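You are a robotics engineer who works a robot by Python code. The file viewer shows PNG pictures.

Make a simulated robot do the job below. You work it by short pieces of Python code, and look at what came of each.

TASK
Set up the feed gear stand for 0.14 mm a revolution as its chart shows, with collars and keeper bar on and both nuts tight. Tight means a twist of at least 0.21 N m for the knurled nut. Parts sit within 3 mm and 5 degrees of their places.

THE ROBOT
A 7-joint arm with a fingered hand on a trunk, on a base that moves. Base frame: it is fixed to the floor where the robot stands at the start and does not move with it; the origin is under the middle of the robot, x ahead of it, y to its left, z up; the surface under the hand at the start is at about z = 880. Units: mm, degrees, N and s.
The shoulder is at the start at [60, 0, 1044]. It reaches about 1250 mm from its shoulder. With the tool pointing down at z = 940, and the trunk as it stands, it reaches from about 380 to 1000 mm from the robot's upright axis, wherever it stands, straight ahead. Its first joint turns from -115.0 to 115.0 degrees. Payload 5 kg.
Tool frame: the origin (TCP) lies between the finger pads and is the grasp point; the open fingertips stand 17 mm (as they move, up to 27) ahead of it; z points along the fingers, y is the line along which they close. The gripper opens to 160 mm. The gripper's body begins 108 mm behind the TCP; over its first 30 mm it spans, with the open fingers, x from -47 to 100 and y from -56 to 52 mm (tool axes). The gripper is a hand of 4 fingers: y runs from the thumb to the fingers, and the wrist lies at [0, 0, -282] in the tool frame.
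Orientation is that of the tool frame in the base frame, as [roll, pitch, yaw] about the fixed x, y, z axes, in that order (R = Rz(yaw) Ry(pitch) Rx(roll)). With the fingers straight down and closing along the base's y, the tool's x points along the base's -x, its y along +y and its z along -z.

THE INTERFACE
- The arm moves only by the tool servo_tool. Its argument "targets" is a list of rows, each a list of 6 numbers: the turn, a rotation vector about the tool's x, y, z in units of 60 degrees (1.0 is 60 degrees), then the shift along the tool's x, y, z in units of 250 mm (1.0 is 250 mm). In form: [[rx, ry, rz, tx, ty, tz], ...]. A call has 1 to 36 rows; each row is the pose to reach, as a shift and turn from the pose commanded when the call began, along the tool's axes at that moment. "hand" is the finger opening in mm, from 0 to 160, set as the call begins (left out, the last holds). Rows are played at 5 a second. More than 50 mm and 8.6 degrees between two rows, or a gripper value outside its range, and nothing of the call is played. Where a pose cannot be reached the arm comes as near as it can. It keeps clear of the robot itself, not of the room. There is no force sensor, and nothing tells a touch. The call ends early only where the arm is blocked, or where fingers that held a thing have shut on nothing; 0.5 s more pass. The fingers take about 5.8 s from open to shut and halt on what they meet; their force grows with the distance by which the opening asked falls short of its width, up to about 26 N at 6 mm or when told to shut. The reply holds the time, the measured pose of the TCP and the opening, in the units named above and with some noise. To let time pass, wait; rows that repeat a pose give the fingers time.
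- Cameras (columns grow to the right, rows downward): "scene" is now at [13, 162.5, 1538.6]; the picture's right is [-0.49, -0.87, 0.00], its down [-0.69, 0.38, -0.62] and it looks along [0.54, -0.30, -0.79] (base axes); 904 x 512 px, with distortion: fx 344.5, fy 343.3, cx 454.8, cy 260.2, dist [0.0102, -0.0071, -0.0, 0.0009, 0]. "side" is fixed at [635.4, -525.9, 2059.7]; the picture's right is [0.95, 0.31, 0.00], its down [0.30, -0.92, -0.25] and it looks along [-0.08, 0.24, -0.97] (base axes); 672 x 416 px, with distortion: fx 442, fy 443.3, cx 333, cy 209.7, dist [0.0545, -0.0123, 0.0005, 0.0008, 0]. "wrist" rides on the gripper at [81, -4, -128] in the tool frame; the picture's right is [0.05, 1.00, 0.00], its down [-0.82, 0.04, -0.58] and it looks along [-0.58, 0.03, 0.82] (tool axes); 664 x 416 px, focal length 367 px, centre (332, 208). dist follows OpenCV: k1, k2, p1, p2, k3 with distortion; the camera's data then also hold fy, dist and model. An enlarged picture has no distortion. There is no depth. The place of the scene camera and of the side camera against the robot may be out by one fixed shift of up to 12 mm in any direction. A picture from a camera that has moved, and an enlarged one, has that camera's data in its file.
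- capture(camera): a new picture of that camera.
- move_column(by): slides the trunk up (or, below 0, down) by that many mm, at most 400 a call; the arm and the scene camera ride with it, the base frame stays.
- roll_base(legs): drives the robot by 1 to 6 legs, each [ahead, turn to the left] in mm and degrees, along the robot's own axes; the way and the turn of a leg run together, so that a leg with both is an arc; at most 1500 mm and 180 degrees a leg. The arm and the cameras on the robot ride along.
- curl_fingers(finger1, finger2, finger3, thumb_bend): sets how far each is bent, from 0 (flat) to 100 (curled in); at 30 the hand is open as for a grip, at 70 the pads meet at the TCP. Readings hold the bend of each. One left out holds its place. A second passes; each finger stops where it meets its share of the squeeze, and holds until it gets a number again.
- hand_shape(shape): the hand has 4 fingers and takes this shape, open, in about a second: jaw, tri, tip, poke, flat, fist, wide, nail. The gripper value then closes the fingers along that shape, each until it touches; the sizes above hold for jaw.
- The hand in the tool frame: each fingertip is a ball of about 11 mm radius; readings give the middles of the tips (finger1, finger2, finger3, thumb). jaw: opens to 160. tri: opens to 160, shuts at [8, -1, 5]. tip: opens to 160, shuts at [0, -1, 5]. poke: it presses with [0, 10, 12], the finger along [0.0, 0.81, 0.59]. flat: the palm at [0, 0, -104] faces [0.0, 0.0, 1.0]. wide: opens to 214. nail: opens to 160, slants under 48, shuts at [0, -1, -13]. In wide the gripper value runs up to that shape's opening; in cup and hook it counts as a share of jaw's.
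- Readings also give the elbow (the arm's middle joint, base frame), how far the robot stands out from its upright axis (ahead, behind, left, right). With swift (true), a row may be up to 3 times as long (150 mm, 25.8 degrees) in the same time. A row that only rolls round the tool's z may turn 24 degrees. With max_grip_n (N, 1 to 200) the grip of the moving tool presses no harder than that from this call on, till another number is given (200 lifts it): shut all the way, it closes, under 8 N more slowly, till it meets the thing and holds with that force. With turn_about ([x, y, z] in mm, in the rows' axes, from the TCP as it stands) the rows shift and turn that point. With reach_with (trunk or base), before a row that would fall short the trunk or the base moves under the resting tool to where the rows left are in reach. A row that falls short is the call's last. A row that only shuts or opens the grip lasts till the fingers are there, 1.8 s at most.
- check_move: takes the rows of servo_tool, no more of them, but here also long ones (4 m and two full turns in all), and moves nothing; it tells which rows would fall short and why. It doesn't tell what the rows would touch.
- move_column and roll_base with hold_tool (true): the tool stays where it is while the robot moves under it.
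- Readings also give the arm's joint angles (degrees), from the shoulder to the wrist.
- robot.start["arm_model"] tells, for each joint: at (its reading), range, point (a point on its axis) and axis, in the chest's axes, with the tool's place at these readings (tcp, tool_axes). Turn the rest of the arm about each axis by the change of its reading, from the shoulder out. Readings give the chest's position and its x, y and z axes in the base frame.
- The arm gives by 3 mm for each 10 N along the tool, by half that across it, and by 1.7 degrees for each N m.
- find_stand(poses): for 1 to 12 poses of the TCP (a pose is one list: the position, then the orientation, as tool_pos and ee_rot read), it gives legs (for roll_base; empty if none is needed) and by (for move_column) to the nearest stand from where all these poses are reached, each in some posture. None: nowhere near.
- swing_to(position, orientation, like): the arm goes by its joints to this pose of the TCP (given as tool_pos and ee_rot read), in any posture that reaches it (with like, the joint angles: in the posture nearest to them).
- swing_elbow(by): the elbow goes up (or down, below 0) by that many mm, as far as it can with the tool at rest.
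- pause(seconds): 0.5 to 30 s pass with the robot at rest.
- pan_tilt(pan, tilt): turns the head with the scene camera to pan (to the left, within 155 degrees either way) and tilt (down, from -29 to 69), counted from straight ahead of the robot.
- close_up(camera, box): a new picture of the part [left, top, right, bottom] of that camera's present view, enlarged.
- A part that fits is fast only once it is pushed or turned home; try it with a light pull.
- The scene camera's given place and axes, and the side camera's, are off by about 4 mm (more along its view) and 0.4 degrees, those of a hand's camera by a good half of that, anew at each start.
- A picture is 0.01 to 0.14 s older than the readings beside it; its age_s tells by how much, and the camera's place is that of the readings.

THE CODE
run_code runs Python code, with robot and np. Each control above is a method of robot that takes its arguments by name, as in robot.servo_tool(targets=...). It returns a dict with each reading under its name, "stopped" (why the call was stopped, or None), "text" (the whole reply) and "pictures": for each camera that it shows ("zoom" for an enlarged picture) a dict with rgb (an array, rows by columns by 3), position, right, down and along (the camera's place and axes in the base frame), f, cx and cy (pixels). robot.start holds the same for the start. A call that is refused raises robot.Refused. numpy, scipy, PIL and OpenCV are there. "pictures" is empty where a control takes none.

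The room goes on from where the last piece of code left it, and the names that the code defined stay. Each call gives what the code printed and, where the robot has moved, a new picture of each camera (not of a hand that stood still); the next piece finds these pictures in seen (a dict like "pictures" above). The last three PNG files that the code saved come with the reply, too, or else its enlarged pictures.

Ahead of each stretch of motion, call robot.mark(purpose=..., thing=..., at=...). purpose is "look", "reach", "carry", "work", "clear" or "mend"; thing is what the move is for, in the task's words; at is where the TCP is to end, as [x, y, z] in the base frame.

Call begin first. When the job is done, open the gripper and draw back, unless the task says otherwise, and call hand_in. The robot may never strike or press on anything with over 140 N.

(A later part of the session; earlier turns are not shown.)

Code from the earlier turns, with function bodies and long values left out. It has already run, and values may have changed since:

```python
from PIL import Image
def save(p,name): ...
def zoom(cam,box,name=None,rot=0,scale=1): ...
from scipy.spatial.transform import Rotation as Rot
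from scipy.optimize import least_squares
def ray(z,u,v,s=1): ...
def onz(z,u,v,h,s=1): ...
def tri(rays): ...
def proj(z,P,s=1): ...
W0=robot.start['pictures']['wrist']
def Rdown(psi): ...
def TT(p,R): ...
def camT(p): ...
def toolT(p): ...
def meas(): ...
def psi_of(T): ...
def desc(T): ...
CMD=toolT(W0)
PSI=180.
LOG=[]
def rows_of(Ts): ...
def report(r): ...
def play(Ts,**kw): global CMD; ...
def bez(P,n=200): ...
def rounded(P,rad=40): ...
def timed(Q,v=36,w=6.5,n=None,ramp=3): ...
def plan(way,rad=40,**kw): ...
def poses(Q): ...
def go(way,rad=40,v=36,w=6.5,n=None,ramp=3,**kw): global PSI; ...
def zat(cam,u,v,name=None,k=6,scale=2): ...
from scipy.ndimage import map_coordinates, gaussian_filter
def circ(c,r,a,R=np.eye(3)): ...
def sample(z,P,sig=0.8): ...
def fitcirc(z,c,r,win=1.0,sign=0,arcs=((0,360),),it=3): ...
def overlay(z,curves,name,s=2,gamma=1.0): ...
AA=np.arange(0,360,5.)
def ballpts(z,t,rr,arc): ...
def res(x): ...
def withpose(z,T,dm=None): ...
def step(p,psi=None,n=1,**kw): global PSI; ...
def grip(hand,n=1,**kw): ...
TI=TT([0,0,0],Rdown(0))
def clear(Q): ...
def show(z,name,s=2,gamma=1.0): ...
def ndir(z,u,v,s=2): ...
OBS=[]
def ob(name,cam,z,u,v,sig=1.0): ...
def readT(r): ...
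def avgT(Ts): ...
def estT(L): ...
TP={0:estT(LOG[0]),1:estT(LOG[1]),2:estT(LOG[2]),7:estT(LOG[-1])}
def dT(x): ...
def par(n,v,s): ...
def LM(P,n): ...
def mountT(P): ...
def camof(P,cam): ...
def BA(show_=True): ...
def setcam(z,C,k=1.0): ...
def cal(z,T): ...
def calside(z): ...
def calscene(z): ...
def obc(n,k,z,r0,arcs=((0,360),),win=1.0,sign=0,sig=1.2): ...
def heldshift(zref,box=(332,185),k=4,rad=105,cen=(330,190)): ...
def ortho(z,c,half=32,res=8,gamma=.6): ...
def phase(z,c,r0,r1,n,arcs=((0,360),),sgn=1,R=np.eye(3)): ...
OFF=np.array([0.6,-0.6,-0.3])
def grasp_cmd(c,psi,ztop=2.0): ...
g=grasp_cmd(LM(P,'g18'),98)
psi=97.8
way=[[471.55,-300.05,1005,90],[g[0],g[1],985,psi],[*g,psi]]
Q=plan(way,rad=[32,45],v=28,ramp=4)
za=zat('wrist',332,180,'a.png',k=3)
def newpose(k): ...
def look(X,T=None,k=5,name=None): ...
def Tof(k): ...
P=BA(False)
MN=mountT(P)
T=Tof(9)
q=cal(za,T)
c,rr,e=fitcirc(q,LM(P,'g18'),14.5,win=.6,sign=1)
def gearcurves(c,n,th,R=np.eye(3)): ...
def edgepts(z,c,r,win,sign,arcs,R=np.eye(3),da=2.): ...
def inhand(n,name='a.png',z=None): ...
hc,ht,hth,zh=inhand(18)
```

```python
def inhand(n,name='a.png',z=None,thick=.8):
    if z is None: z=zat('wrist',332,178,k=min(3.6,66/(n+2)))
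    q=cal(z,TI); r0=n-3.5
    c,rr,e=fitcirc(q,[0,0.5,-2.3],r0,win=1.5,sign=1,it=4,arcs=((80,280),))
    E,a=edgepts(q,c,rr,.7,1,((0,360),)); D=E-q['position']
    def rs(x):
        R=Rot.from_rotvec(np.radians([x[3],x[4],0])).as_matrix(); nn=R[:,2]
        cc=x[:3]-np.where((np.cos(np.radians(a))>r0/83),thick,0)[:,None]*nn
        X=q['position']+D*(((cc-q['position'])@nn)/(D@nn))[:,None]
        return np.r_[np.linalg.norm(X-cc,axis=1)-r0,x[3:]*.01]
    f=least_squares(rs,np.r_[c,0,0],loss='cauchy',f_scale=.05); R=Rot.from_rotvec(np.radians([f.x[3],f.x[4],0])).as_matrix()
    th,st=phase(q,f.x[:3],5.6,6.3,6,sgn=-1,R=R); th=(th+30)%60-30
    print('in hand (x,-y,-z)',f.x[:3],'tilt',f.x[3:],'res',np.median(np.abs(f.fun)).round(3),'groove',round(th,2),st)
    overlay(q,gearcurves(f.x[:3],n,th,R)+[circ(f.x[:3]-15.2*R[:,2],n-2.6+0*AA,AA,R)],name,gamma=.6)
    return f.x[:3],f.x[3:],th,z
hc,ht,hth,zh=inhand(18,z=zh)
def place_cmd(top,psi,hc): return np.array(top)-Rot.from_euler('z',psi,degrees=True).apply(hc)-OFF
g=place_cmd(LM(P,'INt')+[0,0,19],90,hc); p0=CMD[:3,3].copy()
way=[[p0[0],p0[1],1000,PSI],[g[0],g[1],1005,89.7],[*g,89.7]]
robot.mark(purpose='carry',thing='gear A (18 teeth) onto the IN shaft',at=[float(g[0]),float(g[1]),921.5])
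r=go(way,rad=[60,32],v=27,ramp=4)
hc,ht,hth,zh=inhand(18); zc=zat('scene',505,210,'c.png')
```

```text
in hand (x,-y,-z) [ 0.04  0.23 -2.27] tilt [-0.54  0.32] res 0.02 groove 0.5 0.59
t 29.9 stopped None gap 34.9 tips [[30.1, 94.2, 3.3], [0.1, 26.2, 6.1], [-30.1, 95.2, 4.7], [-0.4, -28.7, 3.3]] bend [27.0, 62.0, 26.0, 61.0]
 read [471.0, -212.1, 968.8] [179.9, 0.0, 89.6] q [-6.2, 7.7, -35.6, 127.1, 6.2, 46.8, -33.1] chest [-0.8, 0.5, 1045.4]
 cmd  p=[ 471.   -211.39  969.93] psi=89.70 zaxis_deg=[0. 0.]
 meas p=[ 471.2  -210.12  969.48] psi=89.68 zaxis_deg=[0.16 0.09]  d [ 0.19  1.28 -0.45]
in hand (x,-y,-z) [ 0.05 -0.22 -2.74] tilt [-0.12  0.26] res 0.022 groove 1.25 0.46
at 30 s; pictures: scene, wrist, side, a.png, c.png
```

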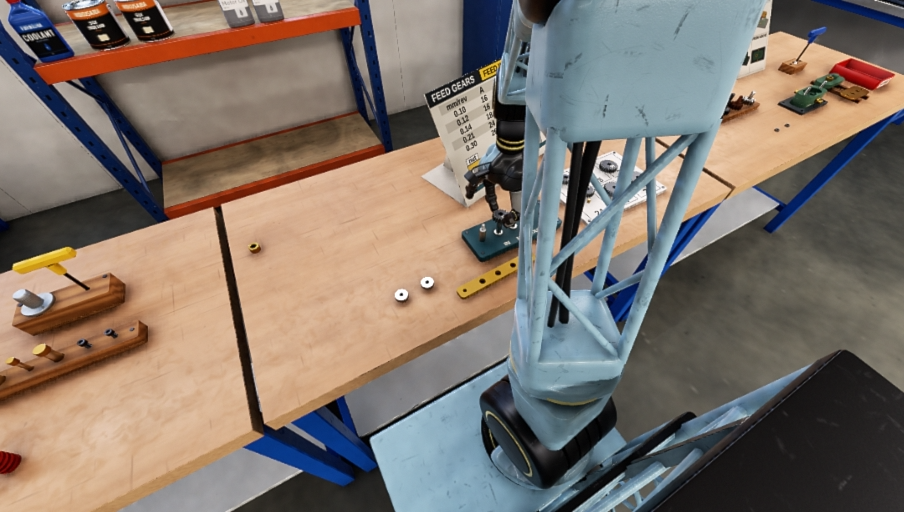

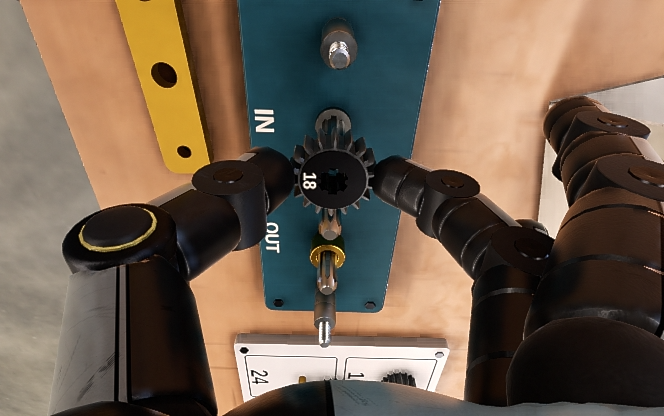

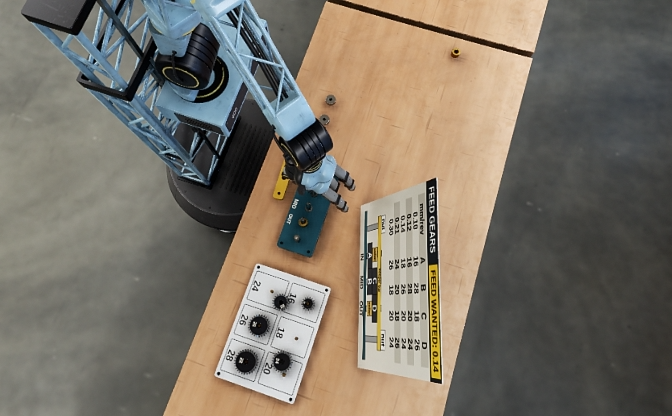

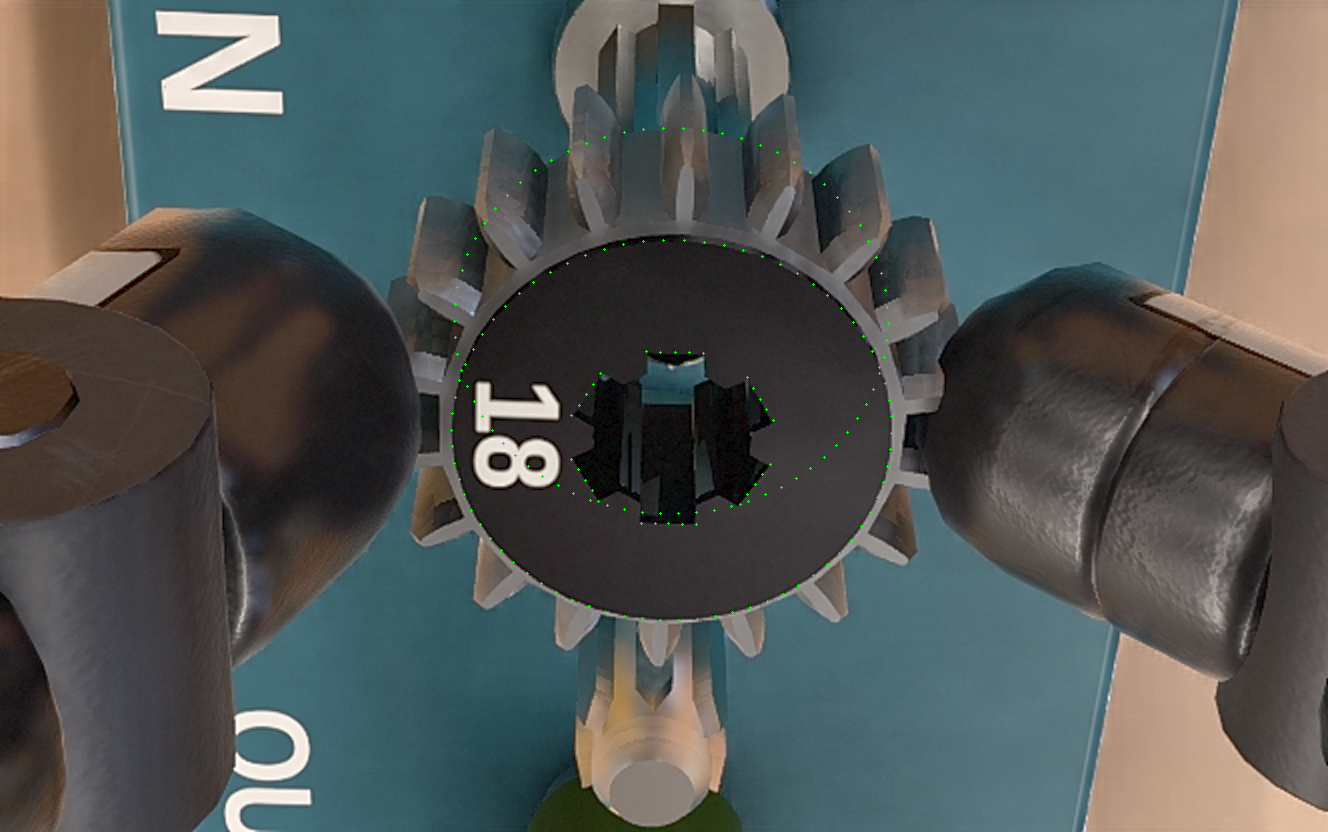

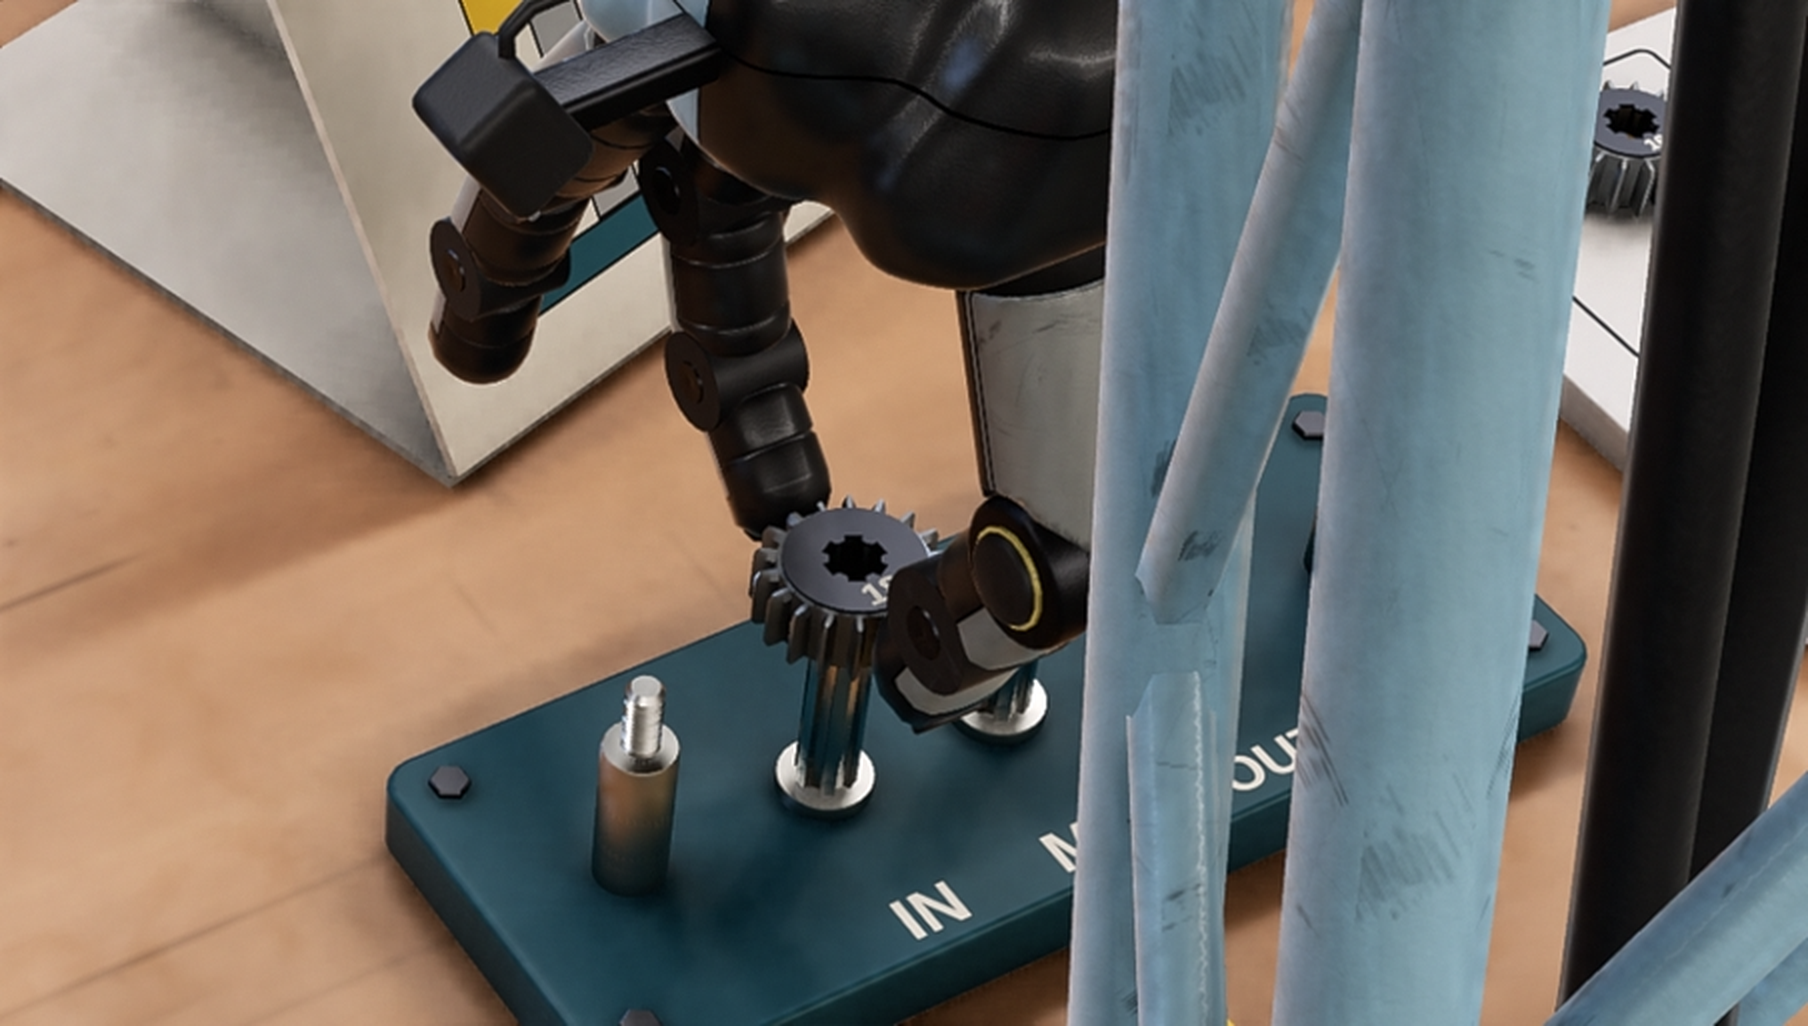

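```python
FE={'P1t':(2.85,((0,360),),0),'P2t':(2.85,((0,360),),0),'INt':(3.5,((0,360),),0),'MIDt':(3.5,((0,360),),0),'OUTt':(3.5,((0,360),),0),
'INf':(10.2,((-15,195),),-1),'MIDf':(10.2,((-15,195),),-1),'P1s':(7.6,((-35,215),),0),'P2s':(7.6,((-35,215),),0),
'h0':(4.4,((0,360),),1),'h4':(4.4,((0,360),),1),'h1':(7.1,((0,360),),1),'h2':(7.1,((0,360),),1),'h3':(7.1,((0,360),),1)}
def locate(k,names,out='b.png'):
    global P,MN
    newpose(k); zs={n:look(LM(P,n),k=6) for n in names}; tiles=[]
    OBS[:]=[o for o in OBS if o[1]!=('wrist',k)]
    best=None
    gm={}
    for n in names:
        im=gaussian_filter(zs[n]['rgb'].astype(float),(1.5,1.5,0)); g=np.sqrt((np.gradient(im,axis=0)**2+np.gradient(im,axis=1)**2).sum(-1)); gm[n]=np.sqrt(g)
    for dx in np.arange(-2,2.01,.1):
        for dy in np.arange(-2,2.01,.1):
            s=0
            for n in names:
                r0,arcs,_=FE[n]; a=np.arange(arcs[0][0],arcs[0][1],10.); uv=proj(cal(zs[n],TP[k]),circ(LM(P,n)+[dx,dy,0],r0+0*a,a))-.5
                s+=map_coordinates(gm[n],[uv[:,1],uv[:,0]],order=1,mode='nearest').mean()
            if best is None or s>best[0]: best=(s,dx,dy)
    for n in names:
        r0,arcs,sg=FE[n]; q=cal(zs[n],TP[k]); c,rr,e=fitcirc(q,LM(P,n)+[best[1],best[2],0],r0,win=.5,arcs=arcs,sign=sg)
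        ok=abs(rr-r0)<.13 and e<.07
        print(n,(c-LM(P,n))[:2].round(2),rr,e,ok)
        if ok: ob(n,('wrist',k),zs[n],*proj(q,c,2),2.0)
        overlay(q,[circ(c,rr+0*AA,AA)],out,s=1,gamma=.7); u,v=proj(q,c); u=int(np.clip(u,140,524)); tiles.append(np.array(Image.open(out))[:,u-140:u+140])
    Image.fromarray(np.concatenate(tiles,1)).save(out)
    P=BA(False); MN=mountT(P); T=Tof(k); print('mount',P['mount'],'stand',P['stand'],P['zf'],P['zt']); print('tool',desc(T),' minus cmd',T[:3,3]-CMD[:3,3]); return T
F=np.diag([1.,-1,-1])
def offset(T,hc,ht,hth,name):
    top=T[:3,3]+T[:3,:3]@F@hc; nn=T[:3,:3]@F@Rot.from_rotvec(np.radians([*ht,0])).as_matrix()[:,2]
    print('top',top,'axis deg',np.degrees(nn[:2]),'groove',(psi_of(T)+hth).round(2),'to go',LM(P,name)-top); return top
T=locate(10,['P1t','INf','MIDt','OUTt','P2t','h3','h4'])
hc,ht,hth,zh=inhand(18,z=zh); top=offset(T,hc,ht,hth,'INt')
q=calscene(zc); print('scene',onz(q,855,558,top[2],2),phase(q,onz(q,855,558,top[2],2),5.6,6.4,6,sgn=-1),fitcirc(q,LM(P,'INf'),10.2,sign=-1,arcs=((20,250),))[0]-LM(P,'INf'))
```

```text
P1t [0.37 0.01] 2.991 0.019 False
INf [ 0.38 -0.14] 10.232 0.018 True
MIDt [ 0.48 -0.19] 3.519 0.016 True
OUTt [ 0.54 -0.21] 3.517 0.024 True
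P2t [ 0.62 -0.27] 2.98 0.031 True
h3 [-0.1  -0.01] 7.19 0.032 True
h4 [ 0.17 -0.08] 4.5 0.031 True
worst [(('g20', ('scene', 0)), np.float64(1.3)), (('h3', ('scene', 7)), np.float64(1.1)), (('b01', ('scene', 1)), np.float64(1.0)), (('b01', 'side'), np.float64(1.0)), (('g24', ('scene', 1)), np.float64(0.9))]
mount [ 1.29 -0.82 -6.73 -0.15  0.2  -0.    0.  ] stand [ 471.45 -255.95    0.01] [903.23] [948.45]
tool p=[ 470.71 -211.22  969.13] psi=89.61 zaxis_deg=[ 0.12 -0.  ]  minus cmd [-0.29  0.18 -0.79]
in hand (x,-y,-z) [ 0.05 -0.21 -2.74] tilt [-0.13  0.3 ] res 0.02 groove 1.23 0.46
top [ 470.93 -211.16  966.4 ] axis deg [-0.25  0.3 ] groove 90.84 to go [  0.51  -0.77 -17.95]
scene [ 470.77 -211.14  966.4 ] (29.64, 0.67) [-0.26  0.18  0.  ]
at 30 s; pictures: b.png, a.png
```

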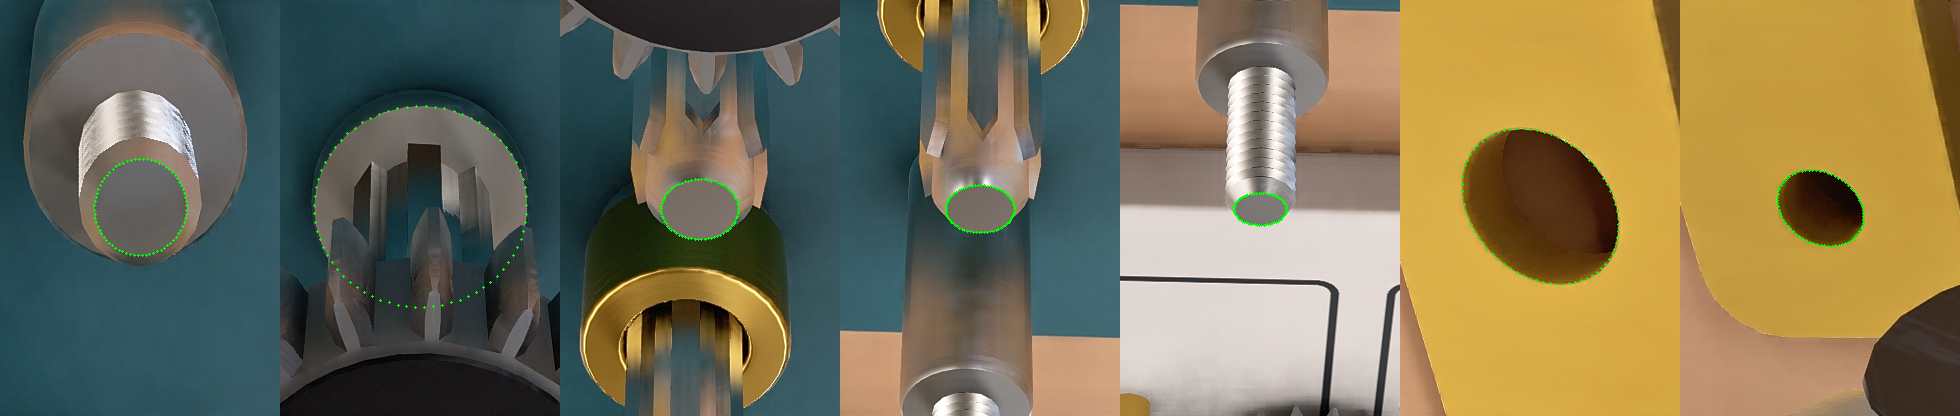

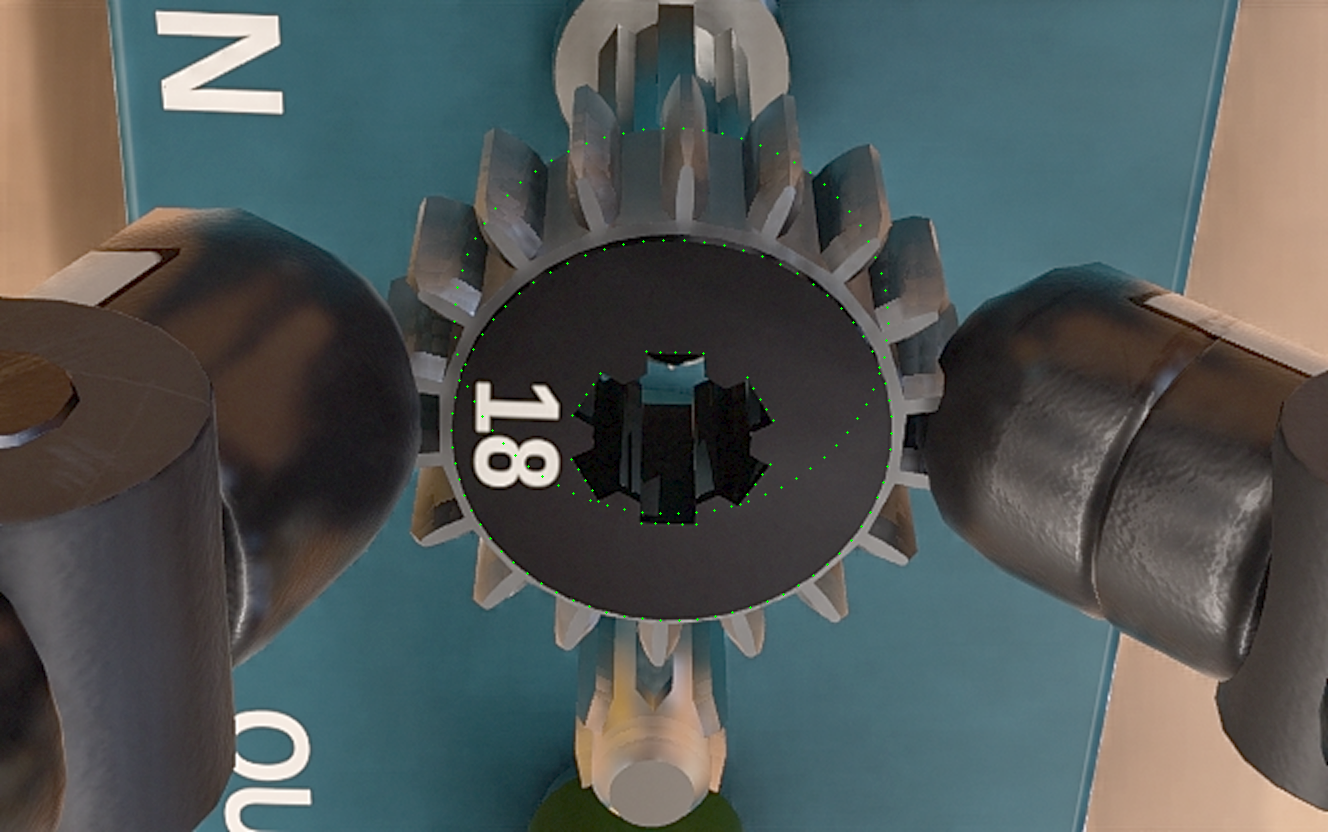

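```python
for n in ('P1t','P2t'): FE[n]=(2.99,)+FE[n][1:]
for n in ('h0','h4'): FE[n]=(4.5,)+FE[n][1:]
for n in ('h1','h2','h3'): FE[n]=(7.19,)+FE[n][1:]
def insert(n,dx,dy,top,hc0,stages,dpsi=0):
    p0=CMD[:3,3].copy(); x,y=p0[0]+dx,p0[1]+dy; psi=PSI+dpsi; zoff=p0[2]-top[2]
    for i,(zt,v) in enumerate(stages):
        way=([[x,y,p0[2]-2,psi]] if i==0 else [])+[[x,y,zt+zoff,psi]]
        r=go(way,rad=1.5,v=v,ramp=1 if v<6 else 2)
        h=inhand(n); dz=estT(LOG[-1])[2,3]-CMD[2,3]; print('dz',dz,'moved in hand',h[0]-hc0)
        if r['stopped'] or dz>1.0 or np.abs(h[0]-hc0).max()>1.2 or np.abs(h[1]).max()>2.5: print('HELD UP at stage',i); return False
    return True
ok=insert(18,.48,-.72,top,hc,[(949,4),(919.1,8)])
zc=zat('scene',505,220,'c.png')
```

```text
t 31.3 stopped None gap 34.7 tips [[30.1, 94.2, 3.3], [0.1, 26.2, 6.1], [-30.1, 95.2, 4.7], [-0.4, -28.7, 3.3]] bend [27.0, 62.0, 26.0, 61.0]
 read [471.9, -212.1, 952.2] [179.9, 0.0, 89.6] q [-5.3, 9.4, -35.3, 127.9, 7.8, 44.6, -34.8] chest [-0.9, 0.5, 1045.4]
 cmd  p=[ 471.48 -212.11  952.53] psi=89.70 zaxis_deg=[0. 0.]
 meas p=[ 471.69 -212.97  952.38] psi=89.77 zaxis_deg=[0.1  0.02]  d [ 0.2  -0.85 -0.15]
in hand (x,-y,-z) [ 0.09 -0.12 -2.64] tilt [-0.05 -0.79] res 0.021 groove 0.32 0.63
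dz -0.160116320346674 moved in hand [0.03 0.09 0.09]
t 32.6 stopped None gap 34.6 tips [[30.1, 94.2, 3.3], [0.1, 26.2, 6.1], [-30.1, 95.2, 4.7], [0.1, -29.4, 3.8]] bend [27.0, 62.0, 26.0, 61.0]
 read [471.9, -213.4, 923.3] [-180.0, -0.1, 89.7] q [-3.7, 12.4, -34.2, 129.2, 10.7, 41.0, -37.6] chest [-1.0, 0.7, 1045.4]
 cmd  p=[ 471.48 -212.11  922.63] psi=89.70 zaxis_deg=[0. 0.]
 meas p=[ 472.91 -212.42  923.13] psi=89.70 zaxis_deg=[-0.03  0.04]  d [ 1.43 -0.3   0.51]
in hand (x,-y,-z) [ 0.4   0.07 -2.5 ] tilt [-0.32 -0.22] res 0.021 groove 6.29 0.04
dz 0.39281479371561545 moved in hand [0.35 0.28 0.23]
at 33 s; pictures: scene, wrist, side, a.png, c.png
```

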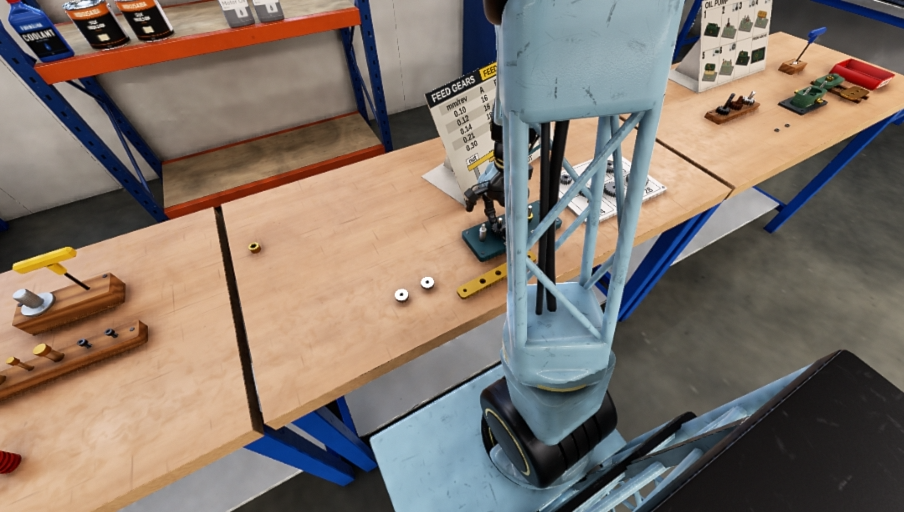

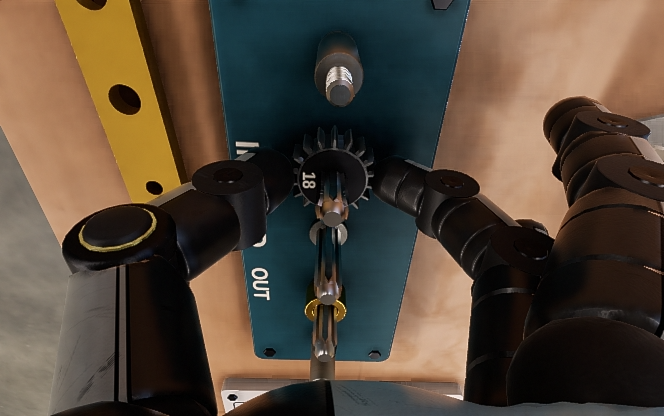

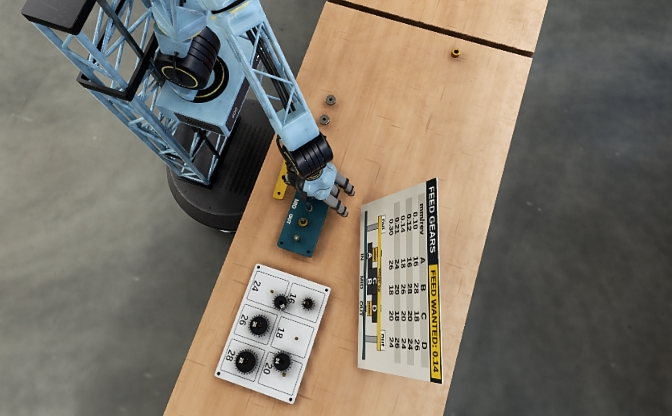

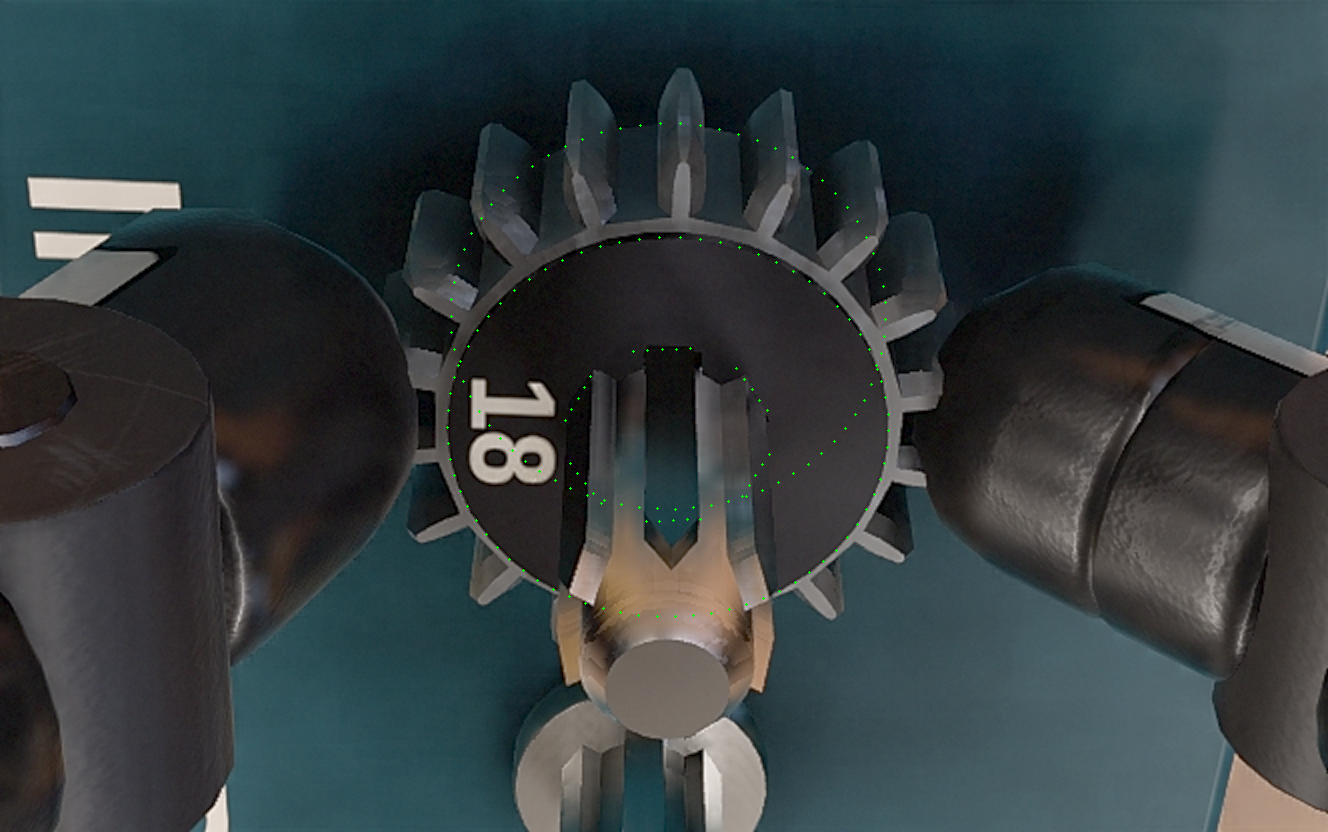

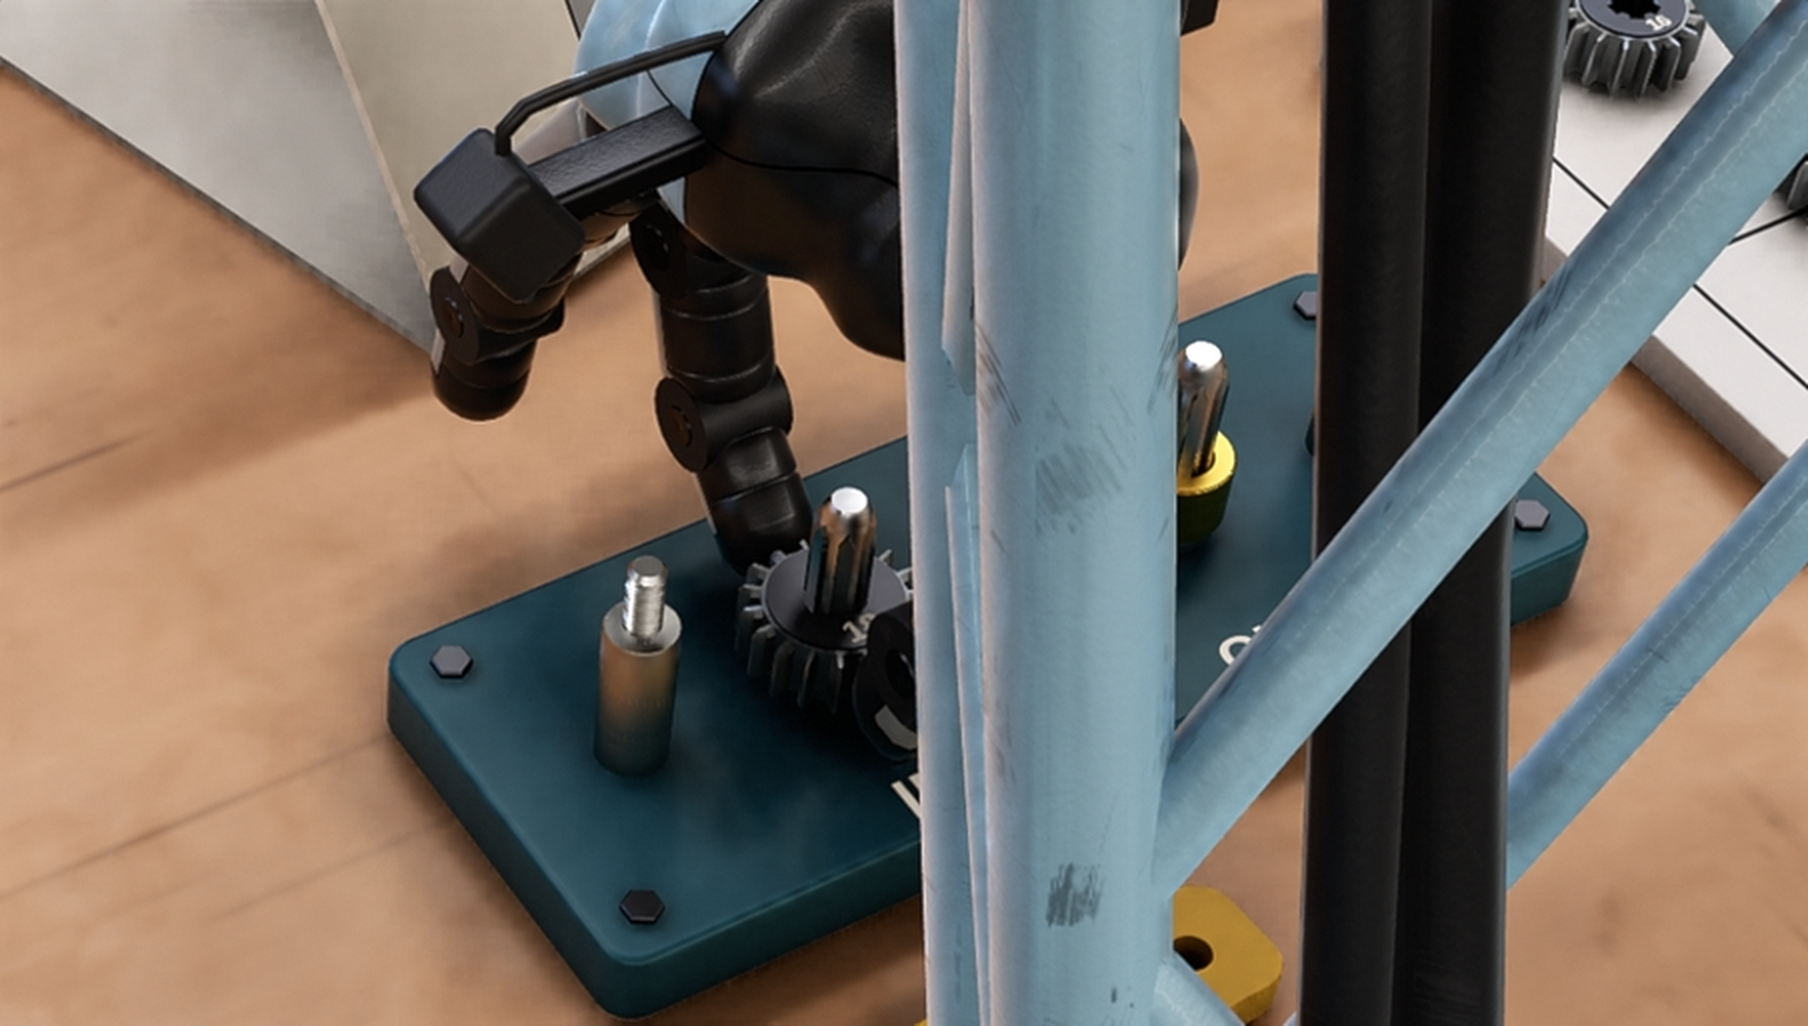

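```python
T=locate(11,['P1t','INt','MIDt','OUTt','h3'])
h=inhand(18); top=offset(T,*h[:3],'INt')
def fetch(n,psi,label,rel,prev,zup=1005):
    global OFF
    p0=CMD[:3,3].copy(); robot.mark(purpose='clear',thing=prev,at=[float(p0[0]),float(p0[1]),985.]); grip(rel)
    OFF=np.array([.6,-1.1,.2]); g=grasp_cmd(LM(P,f'g{n}'),psi,2.3)
    way=[[p0[0],p0[1],zup,PSI],[g[0],g[1],985,psi],[*g,psi]]
    robot.mark(purpose='reach',thing=label,at=[float(x) for x in g])
    return go(way,rad=[32,45],v=28,ramp=4,hand=2*n+4+8)
if top[2]<920.3:
    fetch(26,96.9,'gear B (26 teeth)',46,'gear A on the IN shaft')
    hc,ht,hth,zh=inhand(26)
```

```text
P1t [ 0.4  -0.09] 2.99 0.019 True
INt [ 0.46 -0.19] 3.525 0.019 True
MIDt [ 0.51 -0.25] 3.513 0.02 True
OUTt [ 0.57 -0.28] 3.511 0.021 True
h3 [ 0.29 -0.22] 7.186 0.03 True
worst [(('g20', ('scene', 0)), np.float64(1.3)), (('h3', ('scene', 7)), np.float64(1.1)), (('b01', ('scene', 1)), np.float64(1.0)), (('b01', 'side'), np.float64(1.0)), (('g24', ('scene', 1)), np.float64(0.9))]
mount [ 1.27 -0.81 -6.7  -0.15  0.2   0.01  0.  ] stand [ 471.51 -255.97    0.01] [903.26] [948.49]
tool p=[ 471.73 -212.61  922.89] psi=89.64 zaxis_deg=[0.   0.04]  minus cmd [ 0.24 -0.5   0.26]
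in hand (x,-y,-z) [ 0.4   0.07 -2.51] tilt [-0.34 -0.28] res 0.023 groove 5.98 0.04
top [ 471.66 -212.21  920.38] axis deg [-0.34 -0.32] groove 95.62 to go [-0.15  0.26 28.11]
at 33 s; pictures: b.png, a.png
```

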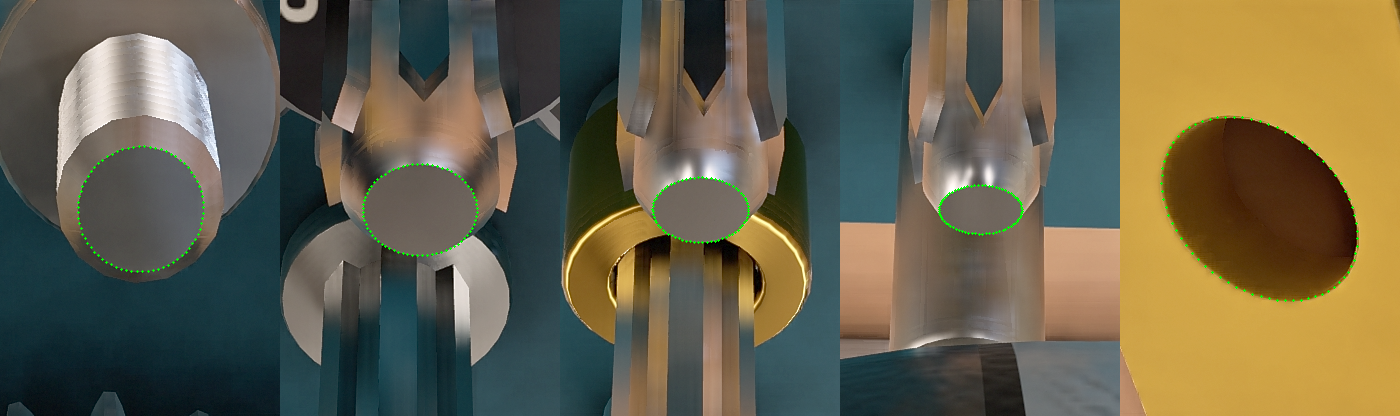

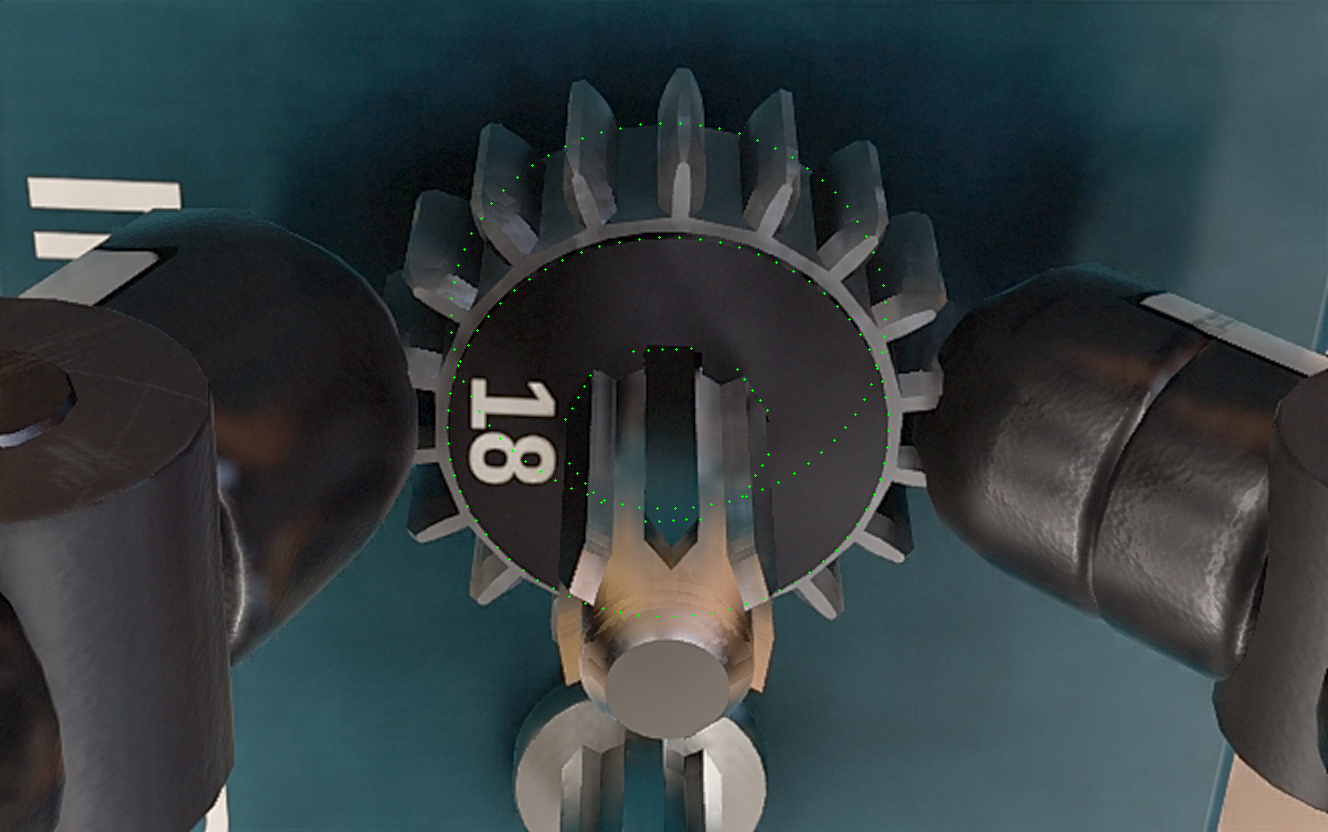

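```python
def fetch(n,psi,label,rel,prev,zup=1005,down=0):
    global OFF
    p0=CMD[:3,3].copy(); robot.mark(purpose='clear',thing=prev,at=[float(p0[0]),float(p0[1]),985.]); step(p0-[0,0,down],hand=rel)
    zz=zat('wrist',332,178,'b.png',k=2.2)
    OFF=np.array([.6,-1.1,.2]); g=grasp_cmd(LM(P,f'g{n}'),psi,2.3)
    way=[[p0[0],p0[1],zup,PSI],[g[0],g[1],985,psi],[*g,psi]]
    robot.mark(purpose='reach',thing=label,at=[float(x) for x in g])
    go(way,rad=[32,45],v=28,ramp=4,hand=2*n+4+8); return zz
zrelA=fetch(26,96.9,'gear B (26 teeth)',46,'gear A on the IN shaft',down=1.2)
hc,ht,hth,zh=inhand(26)
zs=zat('side',312,205,'c.png')
```

```text
t 33.2 stopped None gap 38.0 tips [[30.1, 94.2, 3.3], [-0.7, 28.8, 6.2], [-30.1, 95.2, 4.7], [-0.4, -31.8, 3.8]] bend [27.0, 61.0, 26.0, 60.0]
 read [473.5, -213.1, 921.3] [179.9, 0.1, 89.6] q [-3.7, 12.5, -34.1, 129.4, 10.8, 40.7, -37.7] chest [-1.0, 0.5, 1045.4]
 cmd  p=[ 471.48 -212.11  921.43] psi=89.70 zaxis_deg=[0. 0.]
 meas p=[ 471.81 -212.58  920.24] psi=89.62 zaxis_deg=[ 0.02 -0.03]  d [ 0.32 -0.47 -1.19]
t 38.3 stopped None gap 63.8 tips [[30.6, 123.8, -14.6], [-0.1, 41.9, 5.7], [-30.2, 124.8, -15.0], [0.1, -45.1, 4.0]] bend [2.0, 54.0, 1.0, 54.0]
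 read [453.0, -586.9, 910.5] [179.8, -0.1, 96.8] q [26.9, 40.8, -43.2, 93.6, 31.9, 58.4, -87.1] chest [-1.0, 0.3, 1045.4]
 cmd  p=[ 452.41 -584.86  909.44] psi=96.90 zaxis_deg=[0. 0.]
 meas p=[ 454.26 -586.85  910.62] psi=96.91 zaxis_deg=[0.28 0.04]  d [ 1.85 -1.98  1.18]
in hand (x,-y,-z) [-0.04  0.77 -2.62] tilt [0.22 0.23] res 0.034 groove -7.88 0.47
at 38 s; pictures: scene, wrist, side, b.png, a.png, c.png
```

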